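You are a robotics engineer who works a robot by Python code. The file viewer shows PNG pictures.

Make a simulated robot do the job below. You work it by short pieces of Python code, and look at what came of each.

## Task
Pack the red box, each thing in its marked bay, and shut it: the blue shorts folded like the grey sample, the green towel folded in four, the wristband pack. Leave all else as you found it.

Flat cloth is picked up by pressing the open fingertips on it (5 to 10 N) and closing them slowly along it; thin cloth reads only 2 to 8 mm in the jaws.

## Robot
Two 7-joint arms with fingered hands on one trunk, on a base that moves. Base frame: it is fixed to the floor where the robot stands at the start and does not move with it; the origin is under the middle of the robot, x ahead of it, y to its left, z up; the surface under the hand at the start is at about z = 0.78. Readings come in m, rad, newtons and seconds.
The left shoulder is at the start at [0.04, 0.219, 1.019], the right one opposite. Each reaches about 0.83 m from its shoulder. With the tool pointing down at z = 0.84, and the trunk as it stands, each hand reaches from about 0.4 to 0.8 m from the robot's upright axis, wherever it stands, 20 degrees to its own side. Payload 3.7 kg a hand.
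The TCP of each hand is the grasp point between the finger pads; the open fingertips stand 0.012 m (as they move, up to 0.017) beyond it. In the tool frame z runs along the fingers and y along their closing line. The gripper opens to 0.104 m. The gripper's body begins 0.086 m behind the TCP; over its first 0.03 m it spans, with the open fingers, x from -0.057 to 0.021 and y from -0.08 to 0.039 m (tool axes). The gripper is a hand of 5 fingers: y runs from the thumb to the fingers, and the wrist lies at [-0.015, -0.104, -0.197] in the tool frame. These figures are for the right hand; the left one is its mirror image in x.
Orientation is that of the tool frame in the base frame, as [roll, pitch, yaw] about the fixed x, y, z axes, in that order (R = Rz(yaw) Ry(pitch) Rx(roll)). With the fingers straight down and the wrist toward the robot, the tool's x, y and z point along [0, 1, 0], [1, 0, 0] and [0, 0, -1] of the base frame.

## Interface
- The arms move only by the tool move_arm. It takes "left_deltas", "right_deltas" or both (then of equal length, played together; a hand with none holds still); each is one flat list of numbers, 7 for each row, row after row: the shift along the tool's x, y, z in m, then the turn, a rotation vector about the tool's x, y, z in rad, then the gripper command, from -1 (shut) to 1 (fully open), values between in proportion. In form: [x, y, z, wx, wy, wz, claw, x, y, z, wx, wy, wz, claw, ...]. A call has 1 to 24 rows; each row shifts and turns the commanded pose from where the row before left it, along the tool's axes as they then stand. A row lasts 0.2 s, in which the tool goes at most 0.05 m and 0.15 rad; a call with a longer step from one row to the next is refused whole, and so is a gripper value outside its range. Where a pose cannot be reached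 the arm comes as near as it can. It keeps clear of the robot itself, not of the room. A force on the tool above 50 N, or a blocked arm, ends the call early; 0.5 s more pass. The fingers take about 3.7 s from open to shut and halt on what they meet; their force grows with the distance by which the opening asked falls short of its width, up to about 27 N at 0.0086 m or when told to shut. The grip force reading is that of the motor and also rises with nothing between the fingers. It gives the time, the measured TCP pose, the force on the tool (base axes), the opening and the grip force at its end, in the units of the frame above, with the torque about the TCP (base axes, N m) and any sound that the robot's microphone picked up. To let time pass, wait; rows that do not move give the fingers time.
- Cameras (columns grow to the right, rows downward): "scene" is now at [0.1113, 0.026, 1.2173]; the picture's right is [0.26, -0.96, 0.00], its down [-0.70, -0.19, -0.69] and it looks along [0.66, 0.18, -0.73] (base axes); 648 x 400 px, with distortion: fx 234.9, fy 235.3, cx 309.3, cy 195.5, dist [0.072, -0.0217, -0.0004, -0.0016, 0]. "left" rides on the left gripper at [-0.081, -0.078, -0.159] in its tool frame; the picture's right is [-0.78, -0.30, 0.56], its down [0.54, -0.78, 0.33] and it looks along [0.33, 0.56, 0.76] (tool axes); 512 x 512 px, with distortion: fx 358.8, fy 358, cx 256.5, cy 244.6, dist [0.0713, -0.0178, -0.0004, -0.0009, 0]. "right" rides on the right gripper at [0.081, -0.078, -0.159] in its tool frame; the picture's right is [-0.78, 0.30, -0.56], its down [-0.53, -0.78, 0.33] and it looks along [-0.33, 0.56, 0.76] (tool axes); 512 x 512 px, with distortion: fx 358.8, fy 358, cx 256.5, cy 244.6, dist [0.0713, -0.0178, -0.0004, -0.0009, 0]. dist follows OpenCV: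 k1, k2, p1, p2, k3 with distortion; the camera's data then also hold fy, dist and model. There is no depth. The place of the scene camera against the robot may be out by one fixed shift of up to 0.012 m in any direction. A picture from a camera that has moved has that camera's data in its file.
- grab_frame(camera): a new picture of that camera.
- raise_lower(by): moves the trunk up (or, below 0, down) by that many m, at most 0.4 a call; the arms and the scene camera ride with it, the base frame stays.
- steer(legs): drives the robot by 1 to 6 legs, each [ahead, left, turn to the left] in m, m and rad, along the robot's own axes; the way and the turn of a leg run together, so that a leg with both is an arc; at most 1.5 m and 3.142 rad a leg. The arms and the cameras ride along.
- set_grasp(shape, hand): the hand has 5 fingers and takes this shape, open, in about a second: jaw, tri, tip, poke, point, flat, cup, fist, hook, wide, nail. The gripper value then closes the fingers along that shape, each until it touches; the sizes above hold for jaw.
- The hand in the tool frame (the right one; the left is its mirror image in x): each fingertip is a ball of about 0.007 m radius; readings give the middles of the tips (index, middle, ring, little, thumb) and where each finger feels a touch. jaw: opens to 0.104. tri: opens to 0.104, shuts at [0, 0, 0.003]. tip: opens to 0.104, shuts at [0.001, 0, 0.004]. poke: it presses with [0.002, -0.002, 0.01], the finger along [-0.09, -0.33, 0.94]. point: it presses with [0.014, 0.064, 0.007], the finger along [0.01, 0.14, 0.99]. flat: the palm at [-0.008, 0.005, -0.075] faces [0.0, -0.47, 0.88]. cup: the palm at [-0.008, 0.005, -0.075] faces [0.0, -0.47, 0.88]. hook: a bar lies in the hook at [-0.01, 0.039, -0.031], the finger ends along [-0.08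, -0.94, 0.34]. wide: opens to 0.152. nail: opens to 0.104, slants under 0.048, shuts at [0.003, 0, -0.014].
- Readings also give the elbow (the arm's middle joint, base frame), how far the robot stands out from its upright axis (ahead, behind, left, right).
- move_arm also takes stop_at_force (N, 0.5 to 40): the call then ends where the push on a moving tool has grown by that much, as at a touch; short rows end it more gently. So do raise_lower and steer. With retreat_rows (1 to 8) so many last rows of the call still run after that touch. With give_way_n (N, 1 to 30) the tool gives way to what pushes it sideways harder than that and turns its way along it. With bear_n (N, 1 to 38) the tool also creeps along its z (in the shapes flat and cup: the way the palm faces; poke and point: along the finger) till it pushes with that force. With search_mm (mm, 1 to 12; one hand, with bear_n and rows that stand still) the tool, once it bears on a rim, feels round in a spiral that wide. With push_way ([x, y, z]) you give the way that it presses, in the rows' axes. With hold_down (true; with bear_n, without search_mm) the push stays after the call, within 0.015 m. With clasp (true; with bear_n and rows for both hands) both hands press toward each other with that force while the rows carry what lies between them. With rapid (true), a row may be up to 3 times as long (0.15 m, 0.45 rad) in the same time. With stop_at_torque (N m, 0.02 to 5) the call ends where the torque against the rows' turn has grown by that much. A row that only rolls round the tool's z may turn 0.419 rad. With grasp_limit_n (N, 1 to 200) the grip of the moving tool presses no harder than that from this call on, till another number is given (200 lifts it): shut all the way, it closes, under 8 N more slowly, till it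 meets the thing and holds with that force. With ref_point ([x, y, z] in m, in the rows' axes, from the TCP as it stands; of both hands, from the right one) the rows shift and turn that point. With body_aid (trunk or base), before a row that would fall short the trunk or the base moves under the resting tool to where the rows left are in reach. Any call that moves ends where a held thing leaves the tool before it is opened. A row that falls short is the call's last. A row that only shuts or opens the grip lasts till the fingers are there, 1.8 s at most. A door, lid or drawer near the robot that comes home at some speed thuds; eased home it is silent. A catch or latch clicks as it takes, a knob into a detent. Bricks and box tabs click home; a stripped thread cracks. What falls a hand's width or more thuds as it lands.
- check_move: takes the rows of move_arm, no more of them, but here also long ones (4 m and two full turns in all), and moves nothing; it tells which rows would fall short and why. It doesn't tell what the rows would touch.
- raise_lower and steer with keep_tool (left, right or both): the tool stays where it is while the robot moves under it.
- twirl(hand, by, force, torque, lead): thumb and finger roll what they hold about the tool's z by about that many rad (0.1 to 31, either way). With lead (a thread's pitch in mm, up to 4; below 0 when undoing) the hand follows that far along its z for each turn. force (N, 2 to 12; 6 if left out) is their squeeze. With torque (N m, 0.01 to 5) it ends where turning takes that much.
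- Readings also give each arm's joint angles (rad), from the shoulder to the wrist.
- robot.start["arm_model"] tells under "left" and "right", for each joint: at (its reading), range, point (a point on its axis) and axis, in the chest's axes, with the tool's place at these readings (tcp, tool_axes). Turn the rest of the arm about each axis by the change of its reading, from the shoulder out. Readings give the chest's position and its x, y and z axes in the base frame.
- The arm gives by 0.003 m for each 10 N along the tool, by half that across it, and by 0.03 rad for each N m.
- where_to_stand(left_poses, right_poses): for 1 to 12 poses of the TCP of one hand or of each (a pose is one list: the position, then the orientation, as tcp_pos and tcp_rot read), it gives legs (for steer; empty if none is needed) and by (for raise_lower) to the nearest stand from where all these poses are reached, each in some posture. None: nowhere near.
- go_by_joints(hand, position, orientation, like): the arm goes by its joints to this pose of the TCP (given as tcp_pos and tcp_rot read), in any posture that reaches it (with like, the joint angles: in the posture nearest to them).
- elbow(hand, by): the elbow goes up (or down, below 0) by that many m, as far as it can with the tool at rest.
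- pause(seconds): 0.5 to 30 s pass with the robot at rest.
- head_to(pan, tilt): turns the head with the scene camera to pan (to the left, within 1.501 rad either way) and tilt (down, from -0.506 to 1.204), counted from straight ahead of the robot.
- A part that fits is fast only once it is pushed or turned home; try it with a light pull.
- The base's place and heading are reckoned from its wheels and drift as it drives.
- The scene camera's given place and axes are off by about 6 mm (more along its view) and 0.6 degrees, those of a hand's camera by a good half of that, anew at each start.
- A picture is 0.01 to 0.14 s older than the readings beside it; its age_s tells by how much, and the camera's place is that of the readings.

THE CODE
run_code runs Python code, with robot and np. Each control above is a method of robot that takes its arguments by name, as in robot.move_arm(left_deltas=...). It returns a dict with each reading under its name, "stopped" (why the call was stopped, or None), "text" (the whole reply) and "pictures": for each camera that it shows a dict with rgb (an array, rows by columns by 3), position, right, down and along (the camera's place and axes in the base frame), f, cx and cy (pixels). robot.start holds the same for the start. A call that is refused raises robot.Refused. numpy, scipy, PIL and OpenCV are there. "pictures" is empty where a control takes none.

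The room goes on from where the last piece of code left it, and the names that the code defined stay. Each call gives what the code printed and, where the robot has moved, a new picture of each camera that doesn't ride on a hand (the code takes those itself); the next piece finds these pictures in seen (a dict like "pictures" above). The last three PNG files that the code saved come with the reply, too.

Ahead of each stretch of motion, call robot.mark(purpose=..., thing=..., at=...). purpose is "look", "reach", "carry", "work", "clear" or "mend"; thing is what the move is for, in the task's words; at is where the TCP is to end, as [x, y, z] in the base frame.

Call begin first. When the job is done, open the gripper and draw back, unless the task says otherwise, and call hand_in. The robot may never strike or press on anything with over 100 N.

Request:
begin()

```text
The code runs in /workdir/runs/start0.
t: 0.0
left_tcp_pos: [0.4651, 0.3589, 1.0002]
left_tcp_rot: [3.138, -0.002, 1.571]
left_ft_force: [0.0, 0.0, 0.0]
left_torque: [0.0, 0.0, 0.0]
left_finger_gap: 0.1037
left_grip_force: 0.0
left_shape: jaw
left_fingertips: [[-0.0051, 0.0586, 0.0031], [0.0115, 0.0587, 0.0045], [0.0276, 0.0599, 0.0003], [0.043, 0.0571, -0.0187], [-0.0005, -0.0586, 0.0021]]
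left_joint angles: [1.424, 1.18, -0.749, 1.866, 1.321, -1.71, 0.546]
left_elbow: [0.174, 0.507, 1.0139]
right_tcp_pos: [0.6022, -0.1102, 0.9965]
right_tcp_rot: [3.141, 0.003, 1.565]
right_ft_force: [0.0, 0.0, 0.0]
right_torque: [0.0, 0.0, 0.0]
right_finger_gap: 0.1037
right_grip_force: 0.0
right_shape: jaw
right_fingertips: [[0.0056, 0.0582, 0.0034], [-0.011, 0.0591, 0.0044], [-0.0285, 0.06, -0.0004], [-0.0424, 0.0569, -0.0189], [-0.0001, -0.0595, 0.0015]]
right_joint angles: [1.703, 0.424, -1.183, 1.374, -2.061, 1.625, -2.293]
right_elbow: [0.333, -0.3329, 1.0661]
trunk travel left (down, up): [-0.256, 0.215]
robot x, y, heading: [0.0021, 0.0001, 0.005]
stands out: [0.68, 0.42, 0.58, 0.41]
chest position: [0.0019, 0.0012, 1.0186]
chest axes: [[1.0, 0.0, -0.0018], [0.0, 1.0, -0.0012], [0.0018, 0.0012, 1.0]]
head pan, tilt: [0.269, 0.812]
at 0 s; pictures: scene
```

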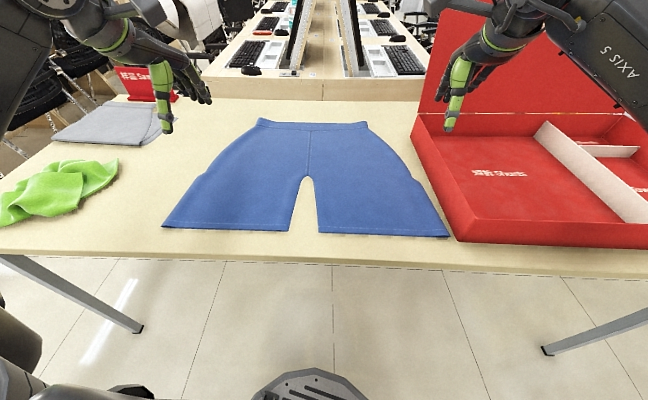

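```python
import numpy as np, cv2
from PIL import Image
print(robot.start.keys())
print({k:(v if k!='rgb' else v.shape) for k,v in robot.start['pictures']['scene'].items()})
print(robot.start['arm_model'])
def save(p,name,s=1):
    im=Image.fromarray(p['rgb'])
    if s!=1: im=im.resize((int(im.width*s),int(im.height*s)),Image.LANCZOS)
    im.save(name)
P={}
for c in ['scene','left','right']:
    r=robot.grab_frame(camera=c)
    print(r.keys())
    P[c]=r['pictures'][c]
    save(P[c],c+'.png',2 if c!='scene' else 2.5)
```

```text
dict_keys(['stopped', 'text', 't', 'left_tcp_pos', 'left_tcp_rot', 'left_ft_force', 'left_torque', 'left_finger_gap', 'left_grip_force', 'left_shape', 'left_fingertips', 'left_joint angles', 'left_elbow', 'right_tcp_pos', 'right_tcp_rot', 'right_ft_force', 'right_torque', 'right_finger_gap', 'right_grip_force', 'right_shape', 'right_fingertips', 'right_joint angles', 'right_elbow', 'trunk travel left (down, up)', 'robot x, y, heading', 'stands out', 'chest position', 'chest axes', 'head pan, tilt', 'pictures', 'arm_model'])
{'position': array([0.1113, 0.026 , 1.2173]), 'right': array([ 2.649e-01, -9.643e-01,  7.000e-04]), 'down': array([-0.7007, -0.193 , -0.6869]), 'along': array([ 0.6625,  0.1815, -0.7268]), 'f': 234.9, 'cx': 309.3, 'cy': 195.5, 'fy': 235.3, 'dist': array([ 0.072 , -0.0217, -0.0004, -0.0016,  0.    ]), 'model': 'radial', 'age_s': 0.017, 'rgb': (400, 648, 3)}
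{'left': {'at': [1.42419, 1.18019, -0.74805, 1.86506, 1.32139, -1.71095, 0.54542], 'range': [[-1.15192, 2.96706], [-0.40143, 2.56563], [-2.56563, 2.56563], [0.03491, 2.51327], [-2.86234, 2.86234], [-2.00713, 2.00713], [-3.00197, 3.00197]], 'point': [[0.0382, 0.1494, 0.0008], [0.0382, 0.2179, 0.0009], [0.074, 0.3059, -0.0042], [0.1723, 0.506, -0.0035], [0.2388, 0.4738, 0.0575], [0.3557, 0.3708, 0.1815], [0.3891, 0.371, 0.1378]], 'axis': [[0.0, -1.0, -0.0012], [0.1443, -0.0012, 0.9895], [-0.3768, -0.9247, 0.0538], [0.5725, -0.2782, -0.7712], [-0.5875, 0.5169, -0.6226], [-0.4129, -0.8532, -0.3187], [-0.607, -0.0031, 0.7947]], 'slides': [False, False, False, False, False, False, False], 'tcp': [0.4615, 0.3566, -0.0151], 'tool_axes': [[0.0007, 1.0, 0.0045], [1.0, -0.0007, 0.0065], [0.0065, 0.0045, -1.0]]}, 'right': {'at': [1.70309, 0.42394, -1.18386, 1.3734, -2.06141, 1.6249, -2.29336], 'range': [[-1.15192, 2.96706], [-0.40143, 2.56563], [-2.56563, 2.56563], [0.03491, 2.51327], [-2.86234, 2.86234], [-2.00713, 2.00713], [-3.00197, 3.00197]], 'point': [[0.0382, -0.1519, 0.0005], [0.0382, -0.2204, 0.0004], [0.1241, -0.2596, 0.0119], [0.3313, -0.3341, 0.0474], [0.3943, -0.2755, 0.0895], [0.4935, -0.1269, 0.1773], [0.5267, -0.1271, 0.1335]], 'axis': [[0.0, -1.0, -0.0012], [0.1337, 0.0012, -0.991], [0.9033, -0.4115, 0.1213], [-0.2776, -0.345, 0.8966], [0.498, 0.7465, 0.4414], [-0.5938, 0.6645, -0.4537], [0.6041, -0.0042, -0.7969]], 'slides': [False, False, False, False, False, False, False], 'tcp': [0.5986, -0.1127, -0.0196], 'tool_axes': [[0.0059, 1.0, -0.0008], [1.0, -0.0059, 0.0029], [0.0029, -0.0009, -1.0]]}}
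dict_keys(['stopped', 'text', 'taken', 'pictures'])
dict_keys(['stopped', 'text', 'taken', 'pictures'])
dict_keys(['stopped', 'text', 'taken', 'pictures'])
at 0 s; pictures: scene.png, left.png, right.png
```

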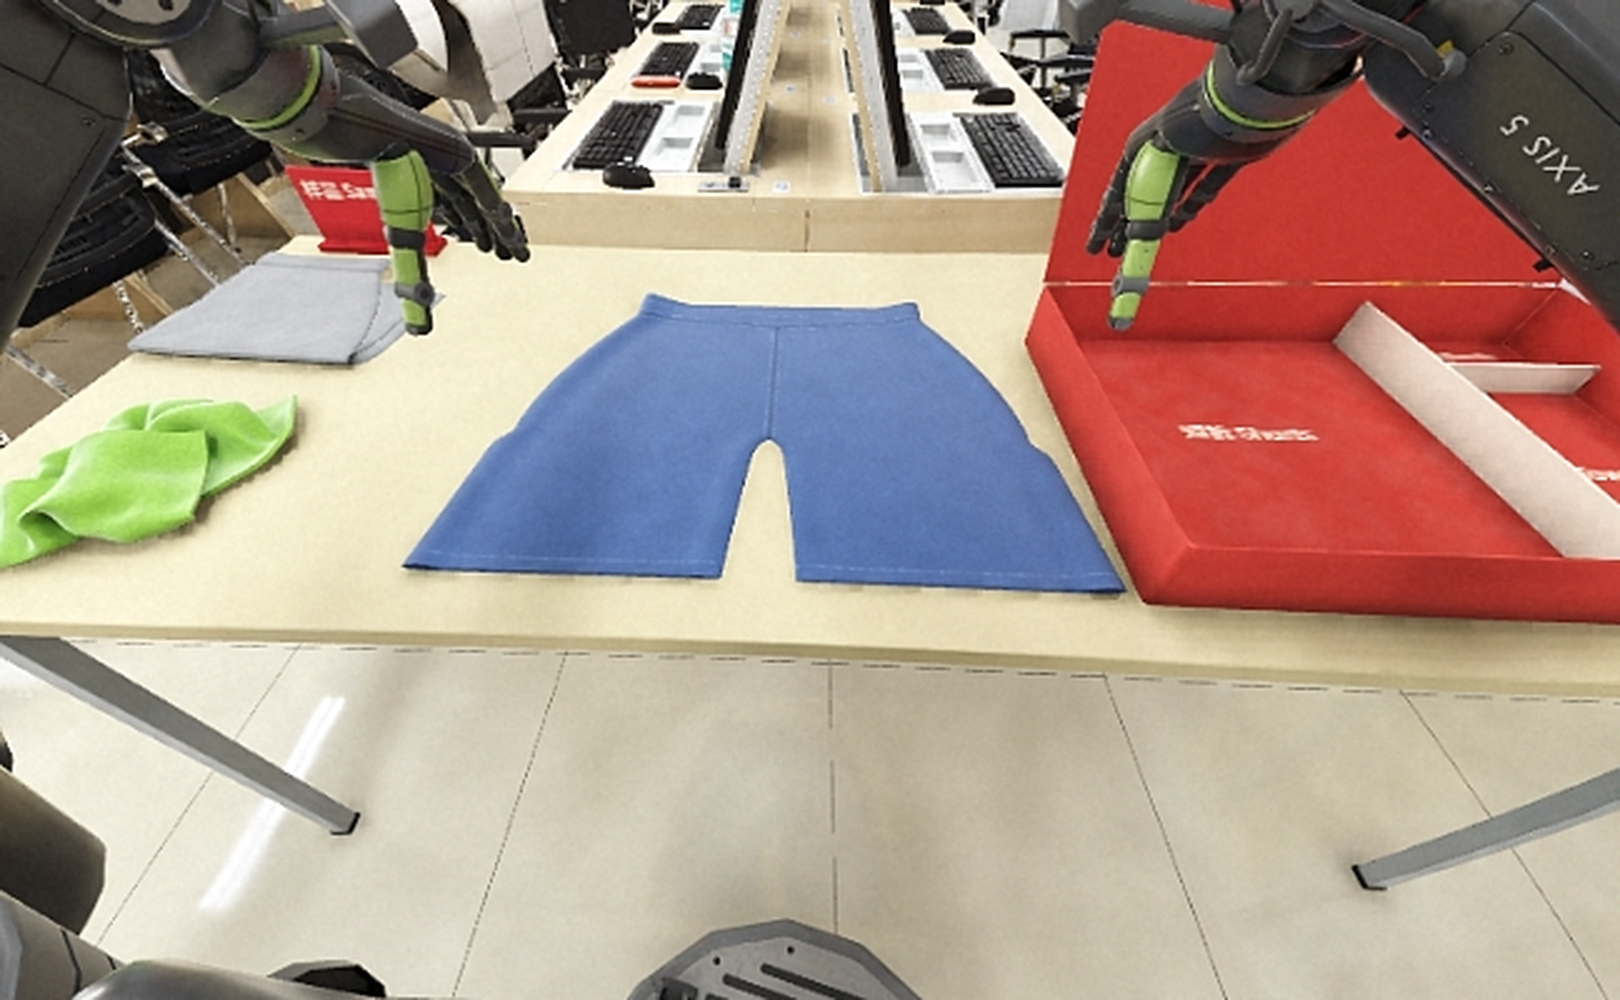

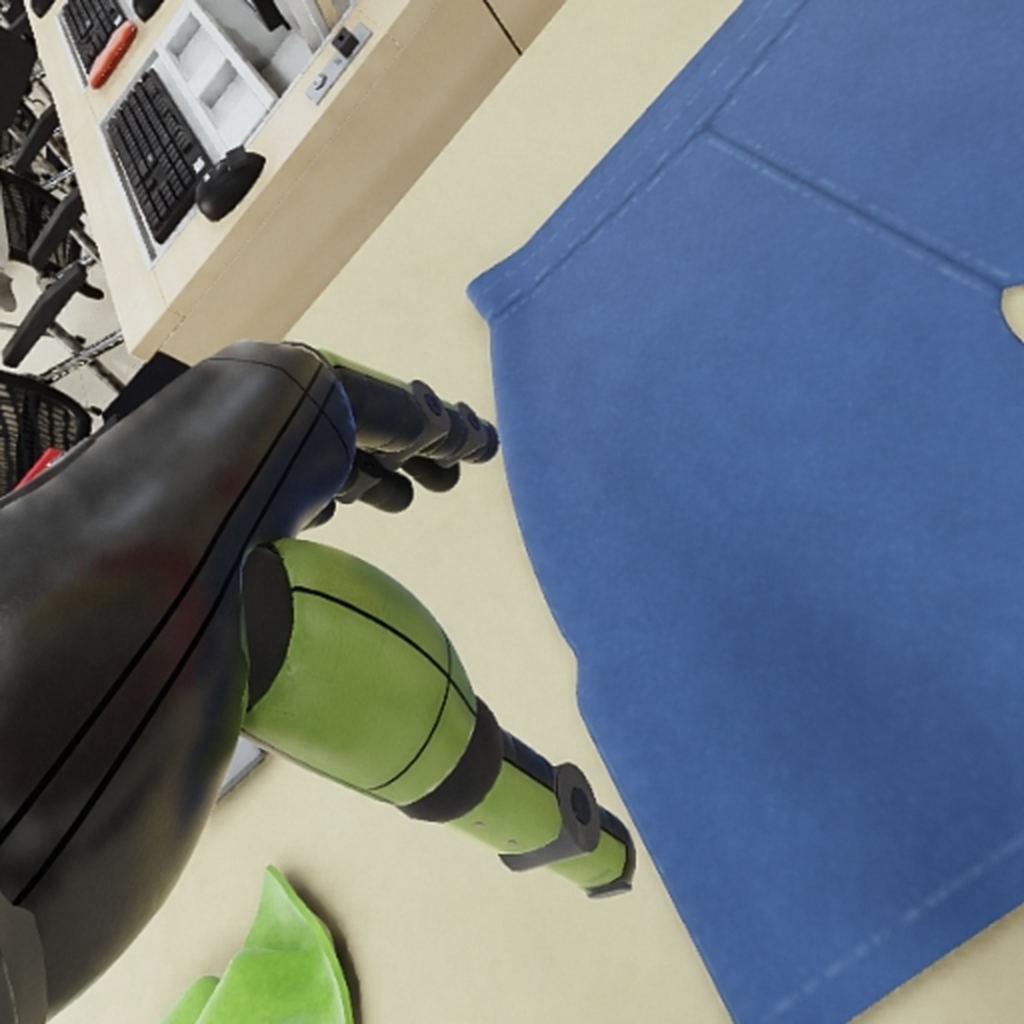

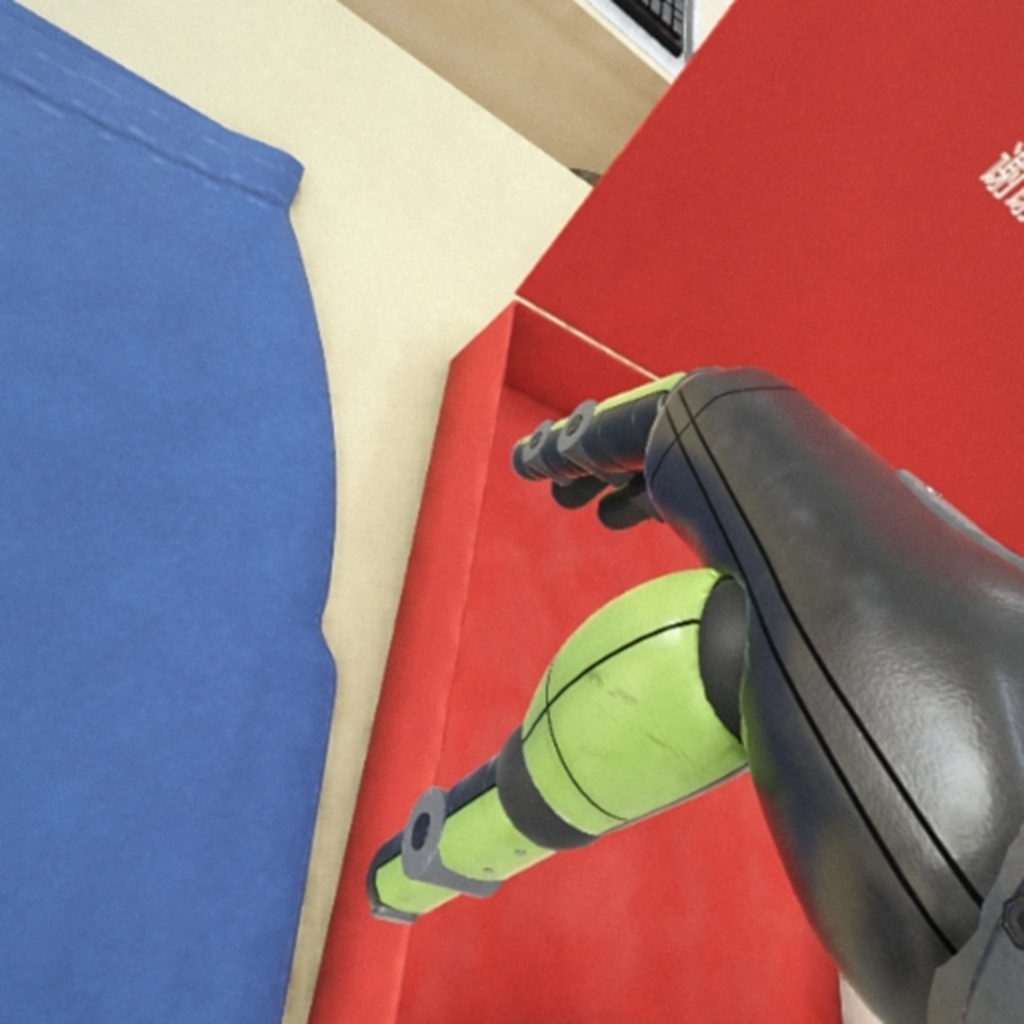

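```python
from scipy.spatial.transform import Rotation as Rot
def Kd(p): return np.array([[p['f'],0,p['cx']],[0,p.get('fy',p['f']),p['cy']],[0,0,1]]), np.array(p['dist'],float)
def camR(p): return np.stack([p['right'],p['down'],p['along']],1).astype(float)
def ray(p,uv):
    K,d=Kd(p); uv=np.array(uv,float).reshape(-1,1,2)
    n=cv2.undistortPointsIter(uv,K,d,None,None,(3,100,1e-9)).reshape(-1,2)
    v=np.c_[n,np.ones(len(n))]@camR(p).T
    return v/np.linalg.norm(v,axis=1,keepdims=True)
def bp(p,uv,z=0.78):
    v=ray(p,uv); o=np.array(p['position']); t=(z-o[2])/v[:,2]
    return o+v*t[:,None]
def proj(p,X):
    K,d=Kd(p); X=np.array(X,float).reshape(-1,3); c=(X-p['position'])@camR(p)
    x=c[:,0]/c[:,2]; y=c[:,1]/c[:,2]; r2=x*x+y*y
    k1,k2,p1,p2,k3=d; s=1+k1*r2+k2*r2**2+k3*r2**3
    xd=x*s+2*p1*x*y+p2*(r2+2*x*x); yd=y*s+p1*(r2+2*y*y)+2*p2*x*y
    uv=np.c_[K[0,0]*xd+K[0,2],K[1,1]*yd+K[1,2]]
    uv[(c[:,2]<=0.01)|(r2>3.6)]=-1e4
    return uv
def tri(ps,uvs):
    A=np.zeros((3,3));b=np.zeros(3);L=[]
    for p,uv in zip(ps,uvs):
        v=ray(p,uv)[0];M=np.eye(3)-np.outer(v,v);A+=M;b+=M@p['position'];L.append((M,p['position']))
    X=np.linalg.solve(A,b); return X,[float(np.linalg.norm(M@(X-o))) for M,o in L]
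def ortho(p,xr,yr,z=0.78,res=0.001,name=None,grid=0.05):
    xs=np.arange(xr[1],xr[0],-res); ys=np.arange(yr[1],yr[0],-res)
    YY,XX=np.meshgrid(ys,xs); uv=proj(p,np.c_[XX.ravel(),YY.ravel(),np.full(XX.size,z)]).astype(np.float32)
    im=cv2.remap(p['rgb'],uv[:,0].reshape(XX.shape),uv[:,1].reshape(XX.shape),cv2.INTER_CUBIC).copy()
    if grid:
        ov=im.copy()
        for x in np.arange(np.ceil(xr[0]/grid)*grid,xr[1],grid):
            r=int(round((xr[1]-x)/res)); cv2.line(ov,(0,r),(im.shape[1],r),(0,0,0),1); cv2.putText(im,'%.2f'%x,(2,r-2),0,0.45,(255,0,255),1);cv2.putText(ov,'%.2f'%x,(2,r-2),0,0.45,(255,0,255),1)
        for y in np.arange(np.ceil(yr[0]/grid)*grid,yr[1],grid):
            c=int(round((yr[1]-y)/res)); cv2.line(ov,(c,0),(c,im.shape[0]),(0,0,0),1); cv2.putText(im,'%.2f'%y,(c+2,12),0,0.4,(255,0,255),1);cv2.putText(ov,'%.2f'%y,(c+2,12),0,0.4,(255,0,255),1)
        im=cv2.addWeighted(im,0.75,ov,0.25,0)
    if name: Image.fromarray(im).save(name)
    return im
def grab(c): return robot.grab_frame(camera=c)['pictures'][c]
def crop(p,box,name,s=5):
    im=Image.fromarray(p['rgb']).crop(box); im.resize((int(im.width*s),int(im.height*s)),Image.LANCZOS).save(name)
S0=P['scene']; L0=P['left']; R0=P['right']
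ortho(S0,(0.25,1.0),(-0.55,0.95),name='o0.png')
robot.mark(purpose='look',thing='red box and wristband pack')
r=robot.head_to(pan=-0.6,tilt=0.75)
S1=grab('scene'); save(S1,'s1.png',2.5)
```

```text
at 2 s; pictures: scene, o0.png, s1.png
```

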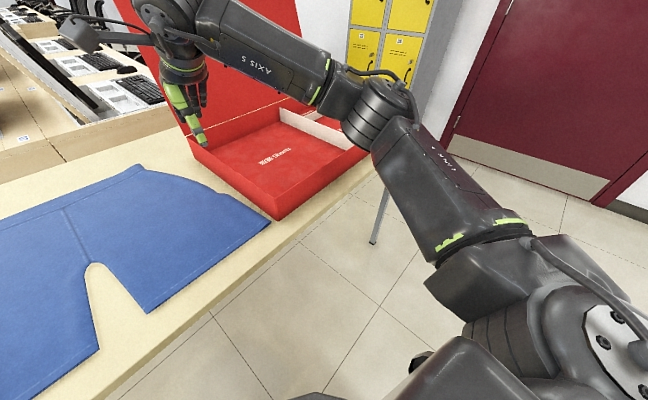

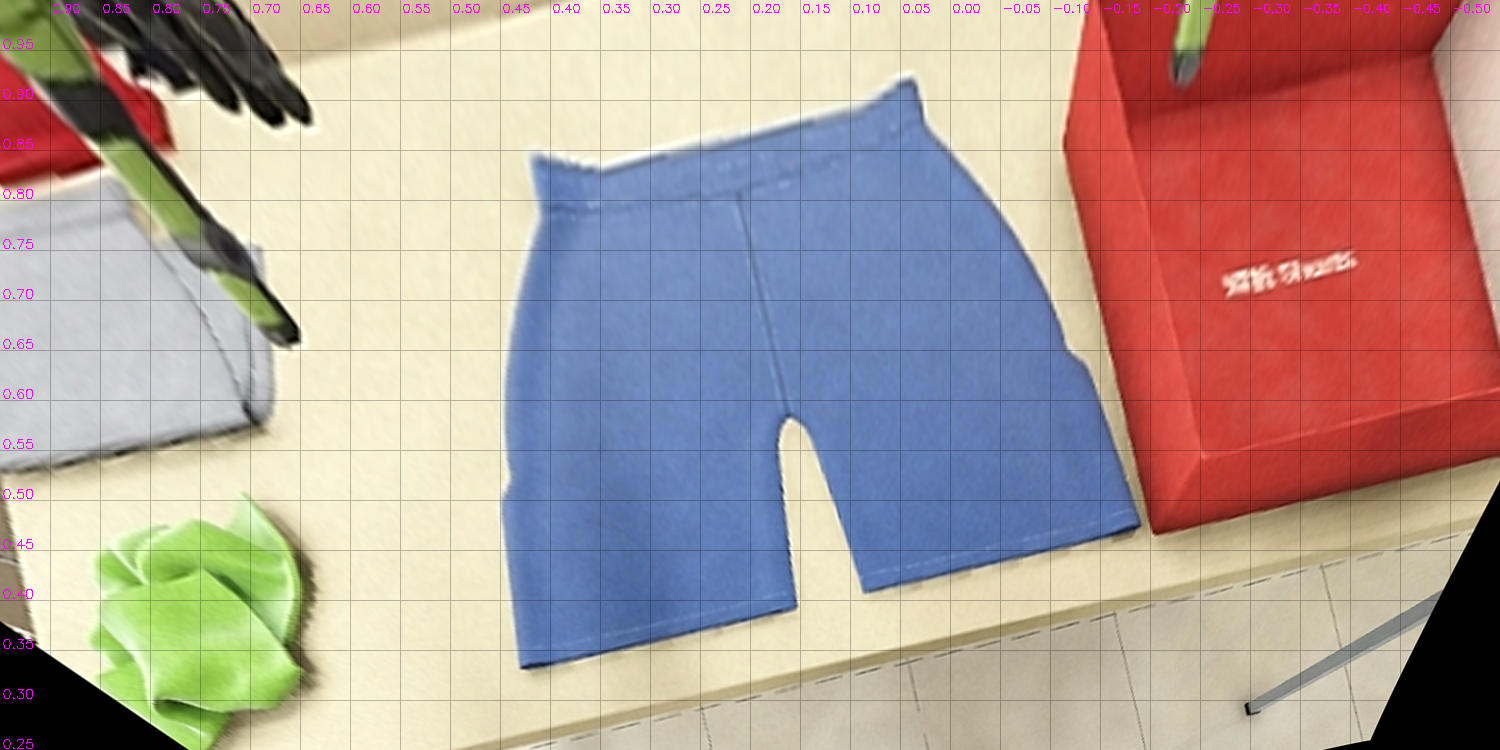

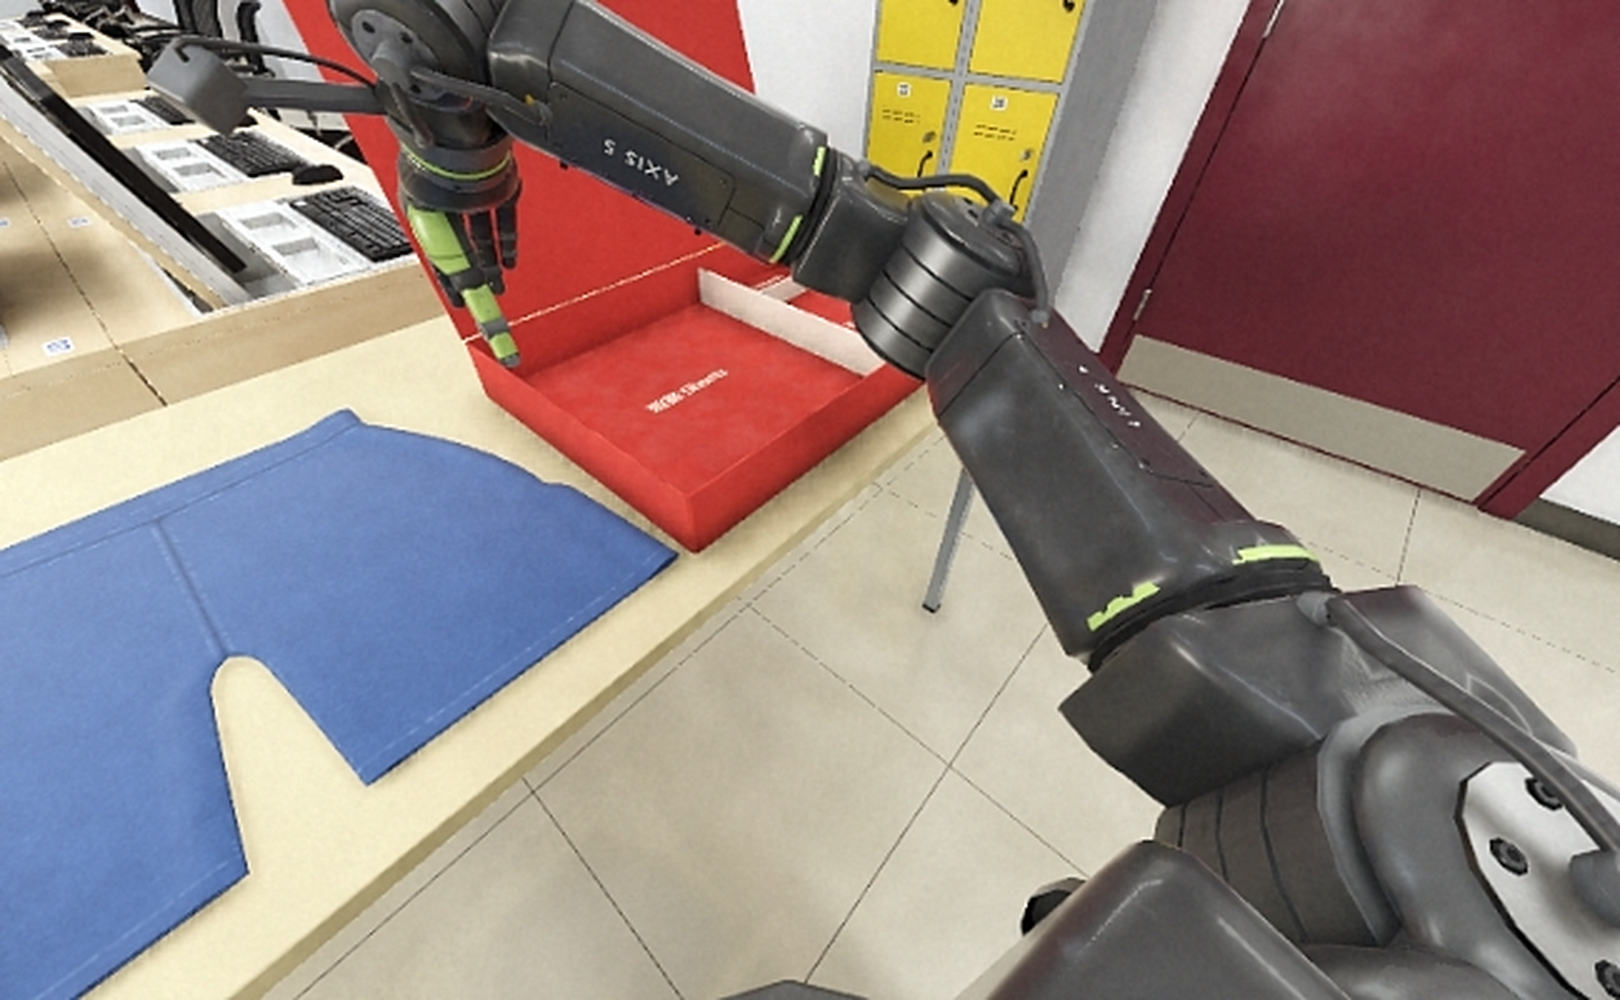

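```python
robot.mark(purpose='look',thing='grey sample, green towel, wristband pack')
r=robot.head_to(pan=0.85,tilt=0.7)
S2=grab('scene'); save(S2,'s2.png',2.5)
ortho(S2,(0.1,1.1),(0.2,1.3),name='o2.png')
ortho(S1,(0.35,1.25),(-1.1,0.2),name='o1.png')
```

```text
at 4 s; pictures: scene, s2.png, o2.png, o1.png
```

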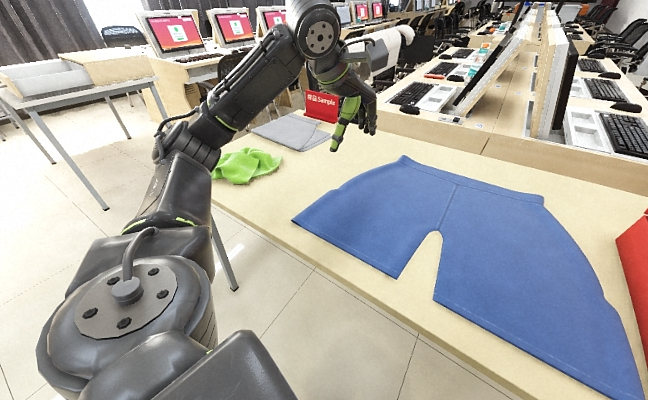

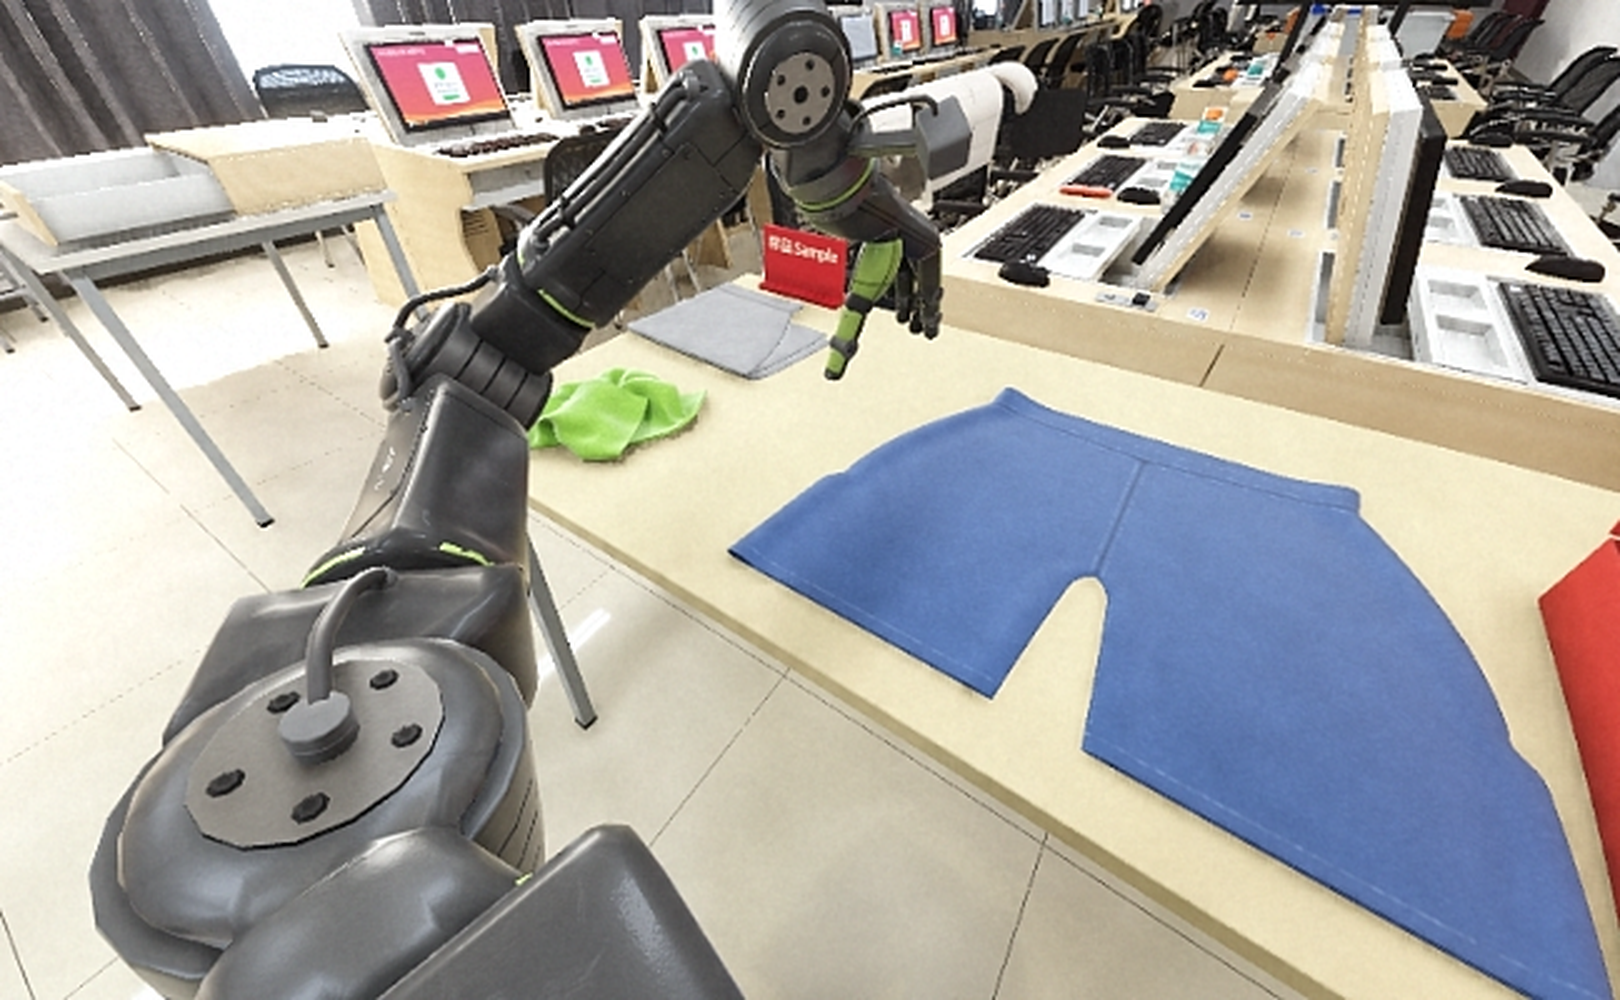

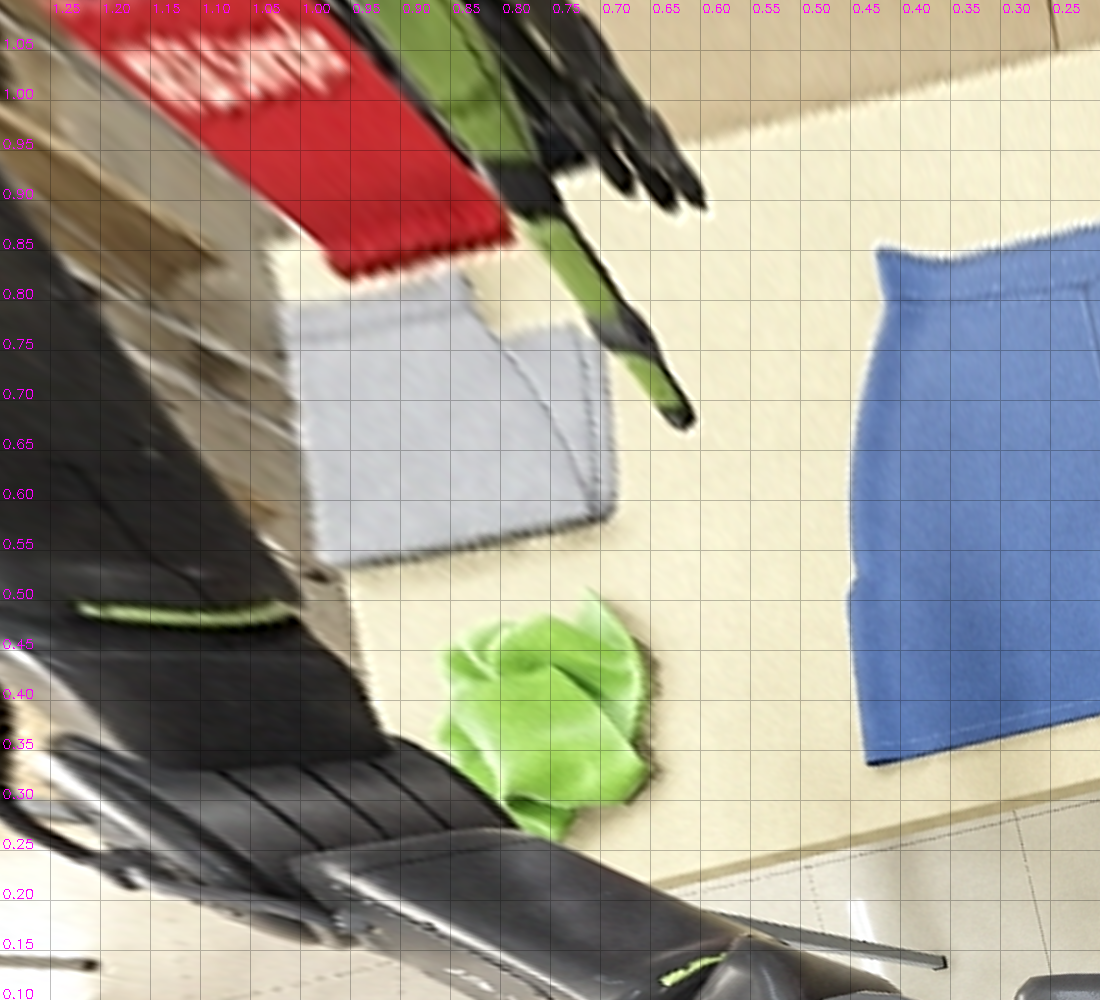

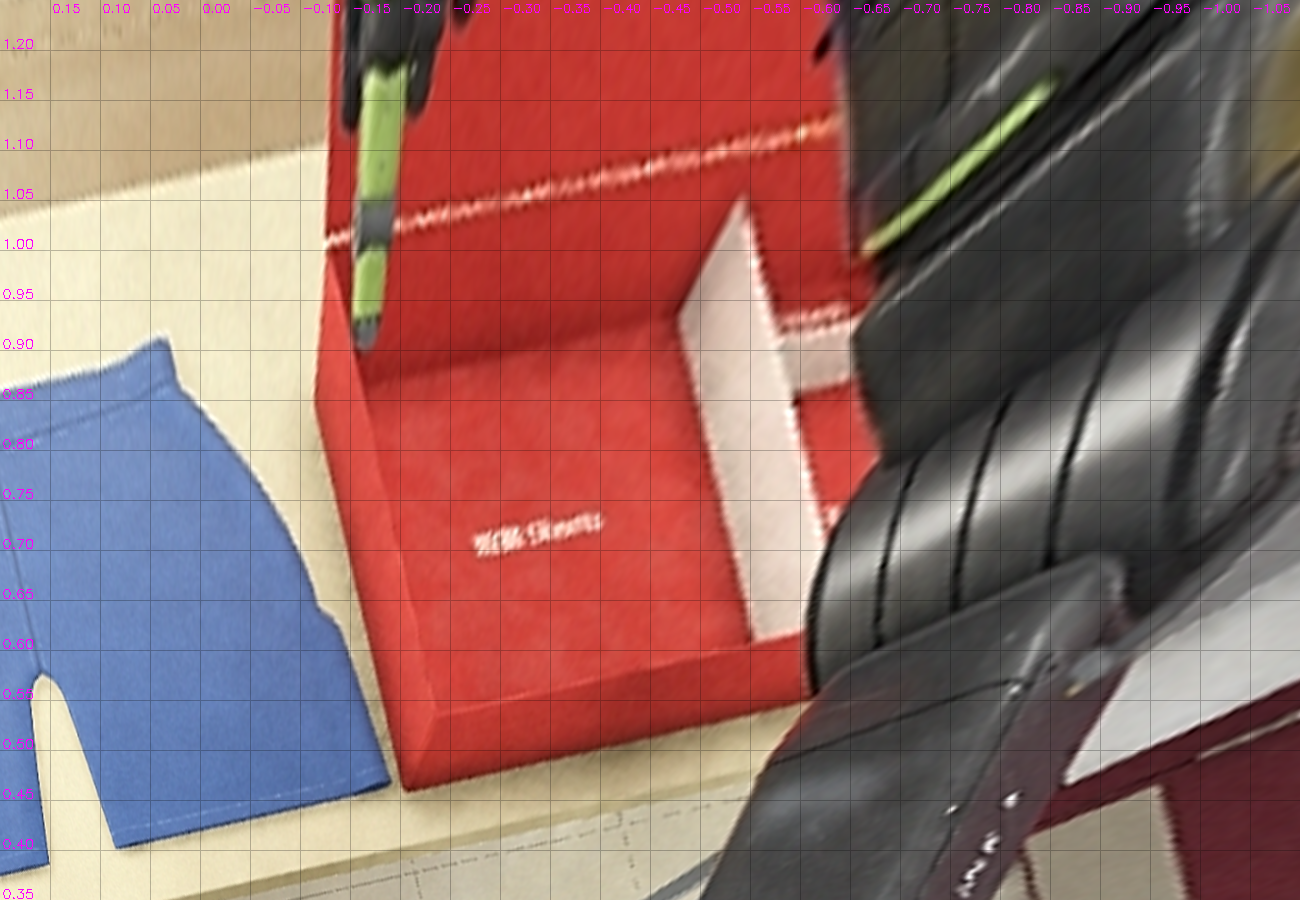

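```python
crop(S2,(0,30,200,220),'c1.png',6)
crop(S2,(200,75,350,195),'c2.png',9)
crop(S0,(0,55,200,240),'c3.png',7)
```

```text
at 4 s; pictures: c1.png, c2.png, c3.png
```

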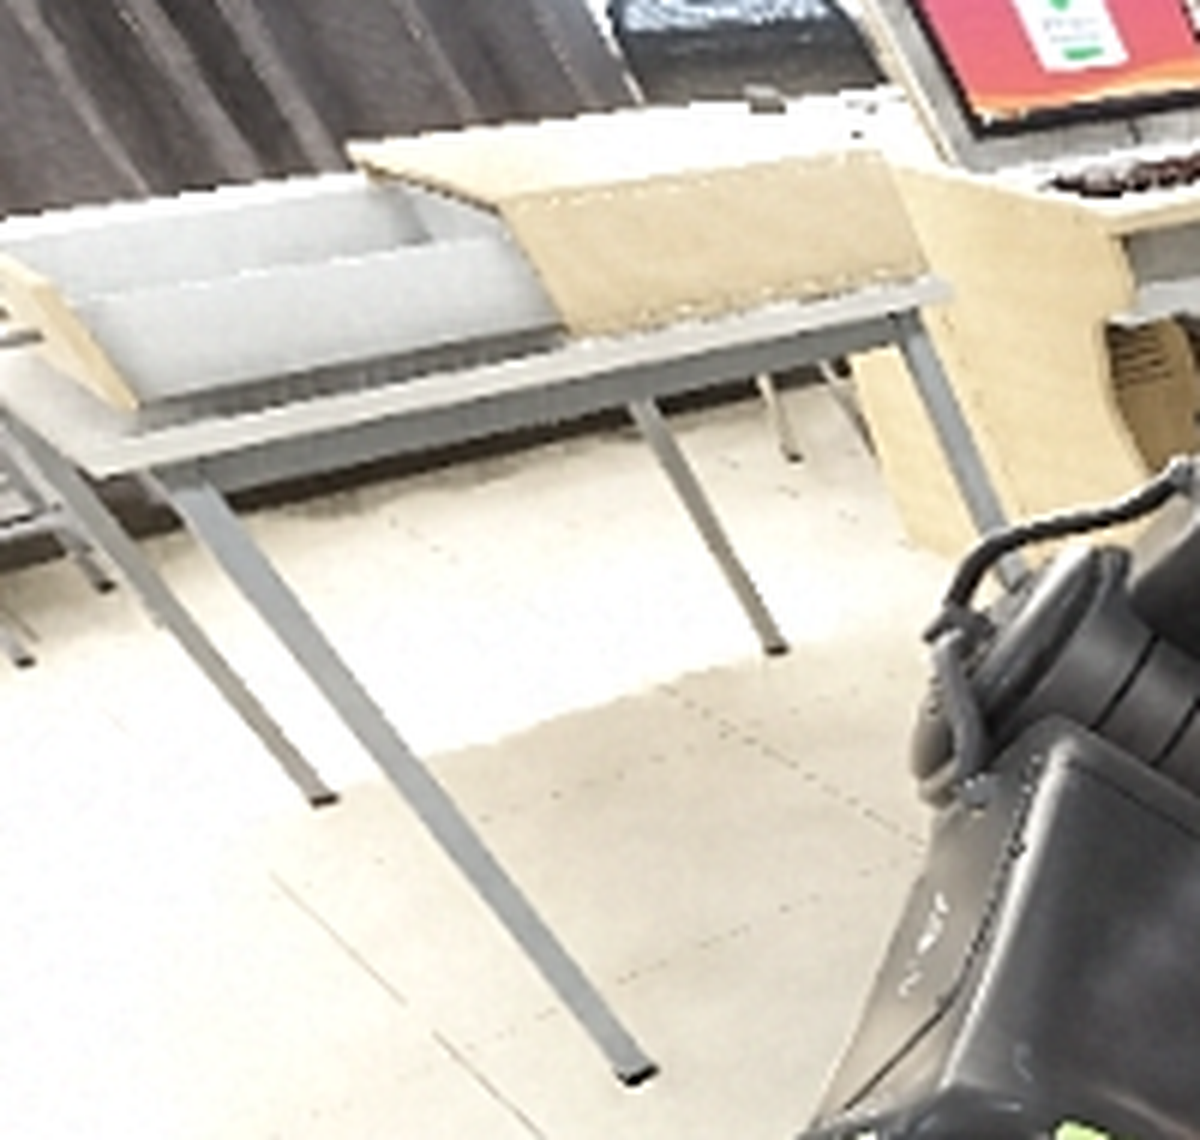

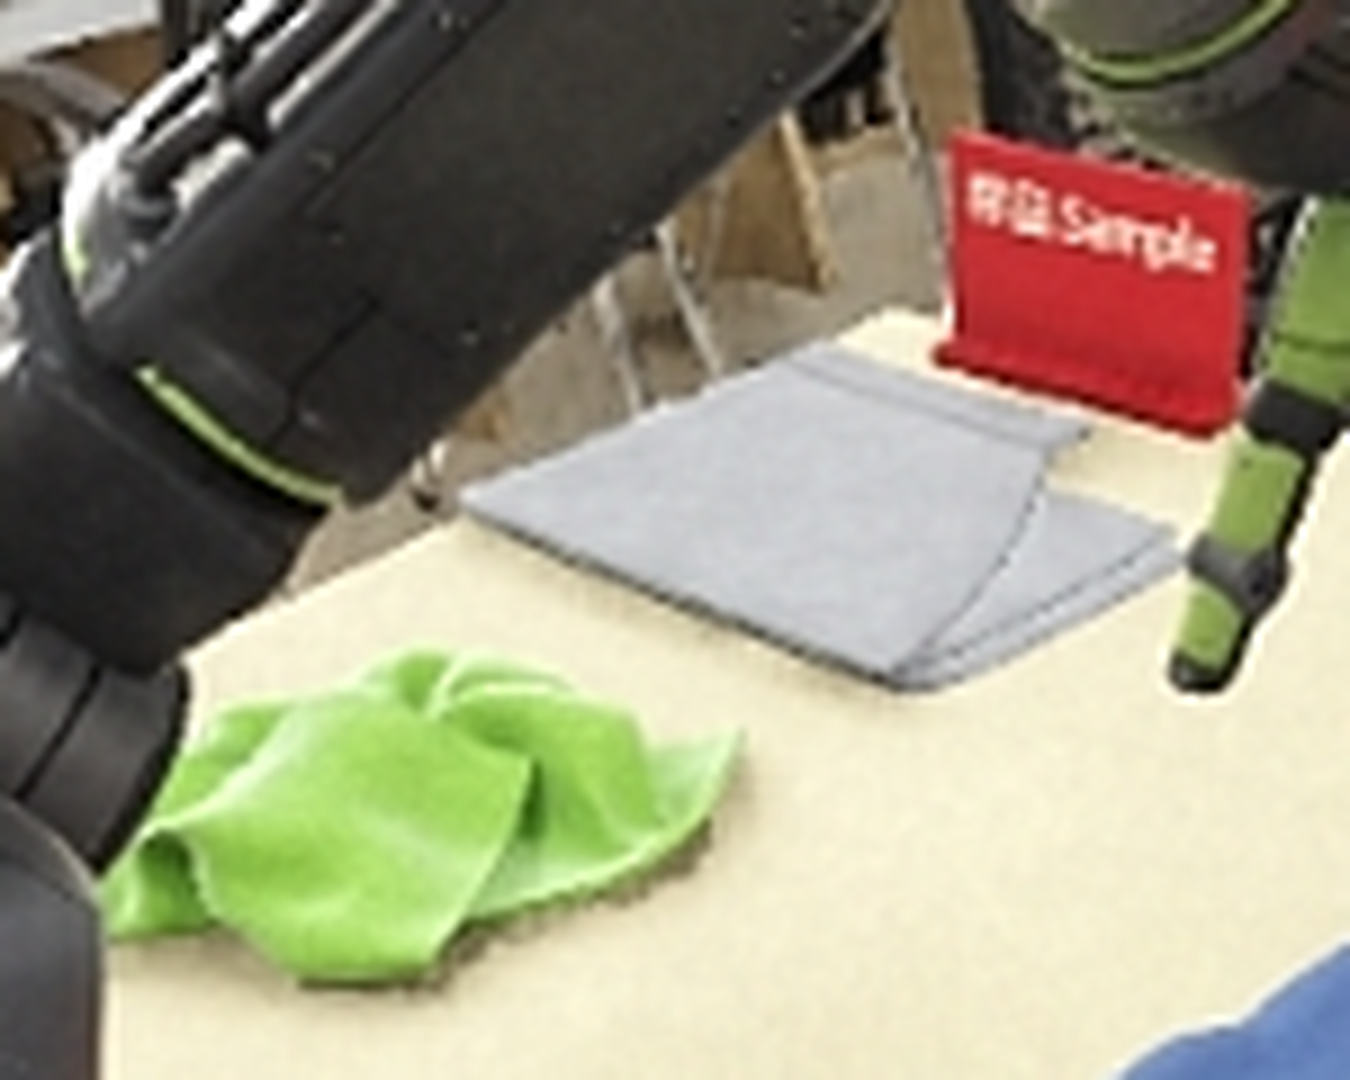

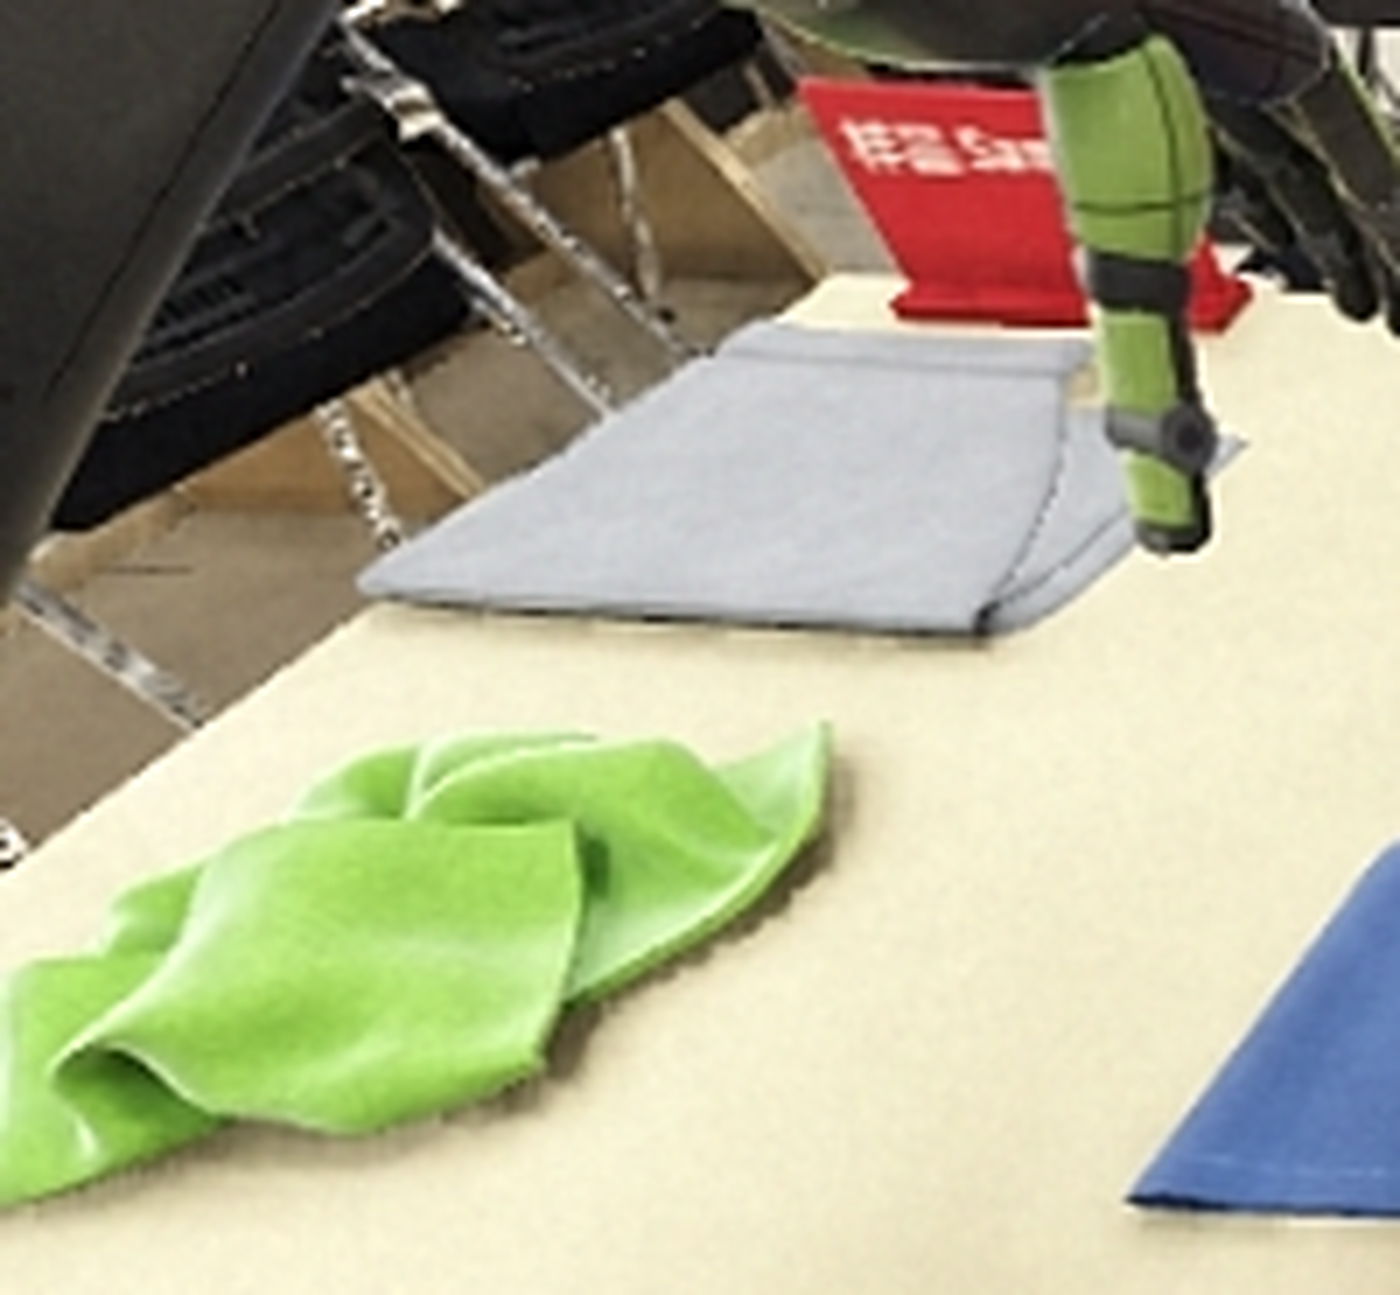

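```python
# table front edge from S0
e=bp(S0,[(10,250.5),(300,257),(560,272)],0.78); print(e)
print(bp(S0,[(161.5,227),(288,231),(318.5,232),(450,236.5),(260,118),(366,121),(307,176),(457,241),(411,137)],0.783).round(3))
A=0.222
RT=Rot.from_euler('z',A).as_matrix()
def T2B(p): return np.array(p,float)@RT.T
def B2T(p): return np.array(p,float)@RT
def camT(p):
    q=dict(p)
    for k in ['position','right','down','along']: q[k]=B2T(p[k])
    return q
ortho(camT(S0),(0.3,1.1),(-0.75,0.9),name='o0.png')
ortho(camT(S2),(0.6,1.1),(0.45,0.95),z=0.79,res=0.0005,name='o2.png')
AM=robot.start['arm_model']
def fk(side,q,full=False):
    m=AM[side]; Rr=np.eye(3); t=np.zeros(3); pts=[]; axs=[]
    for i in range(7):
        p=np.array(m['point'][i]); a=np.array(m['axis'][i]); a=a/np.linalg.norm(a)
        pw=Rr@p+t; aw=Rr@a; pts.append(pw); axs.append(aw)
        Ri=Rot.from_rotvec(aw*(q[i]-m['at'][i])).as_matrix()
        Rr=Ri@Rr; t=Ri@(t-pw)+pw
    P=Rr@np.array(m['tcp'])+t; Rt=Rr@np.array(m['tool_axes']).T
    return (P,Rt,np.array(pts),np.array(axs)) if full else (P,Rt)
st=robot.start
for s in ['left','right']:
    P_,R_=fk(s,st[s+'_joint angles']); print(P_+st['chest position'],st[s+'_tcp_pos'])
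print(bp(S2,[(106,209),(53,163),(129,138),(234,289)],0.0).round(2))
print(bp(S1,[(372,243)],0.0).round(2), bp(S0,[(138,331),(547,353)],0.0).round(2))
```

```text
[[ 0.20629195  0.66917627  0.78      ]
 [ 0.33818106  0.10770165  0.78      ]
 [ 0.44424161 -0.37447791  0.78      ]]
[[ 0.329  0.423  0.783]
 [ 0.39   0.151  0.783]
 [ 0.405  0.085  0.783]
 [ 0.471 -0.189  0.783]
 [ 0.833  0.409  0.783]
 [ 0.914  0.036  0.783]
 [ 0.577  0.16   0.783]
 [ 0.463 -0.201  0.783]
 [ 0.848 -0.116  0.783]]
[0.46351543 0.35744169 1.00320308] [0.4651, 0.3589, 1.0002]
[ 0.60032415 -0.11127122  0.99921711] [0.6022, -0.1102, 0.9965]
[[-0.17  2.03  0.  ]
 [-0.4   3.05  0.  ]
 [ 0.22  3.18  0.  ]
 [ 0.22  0.85  0.  ]]
[[ 0.6  -0.87  0.  ]] [[ 0.21  0.85  0.  ]
 [ 0.61 -0.88  0.  ]]
at 4 s; pictures: o0.png, o2.png
```

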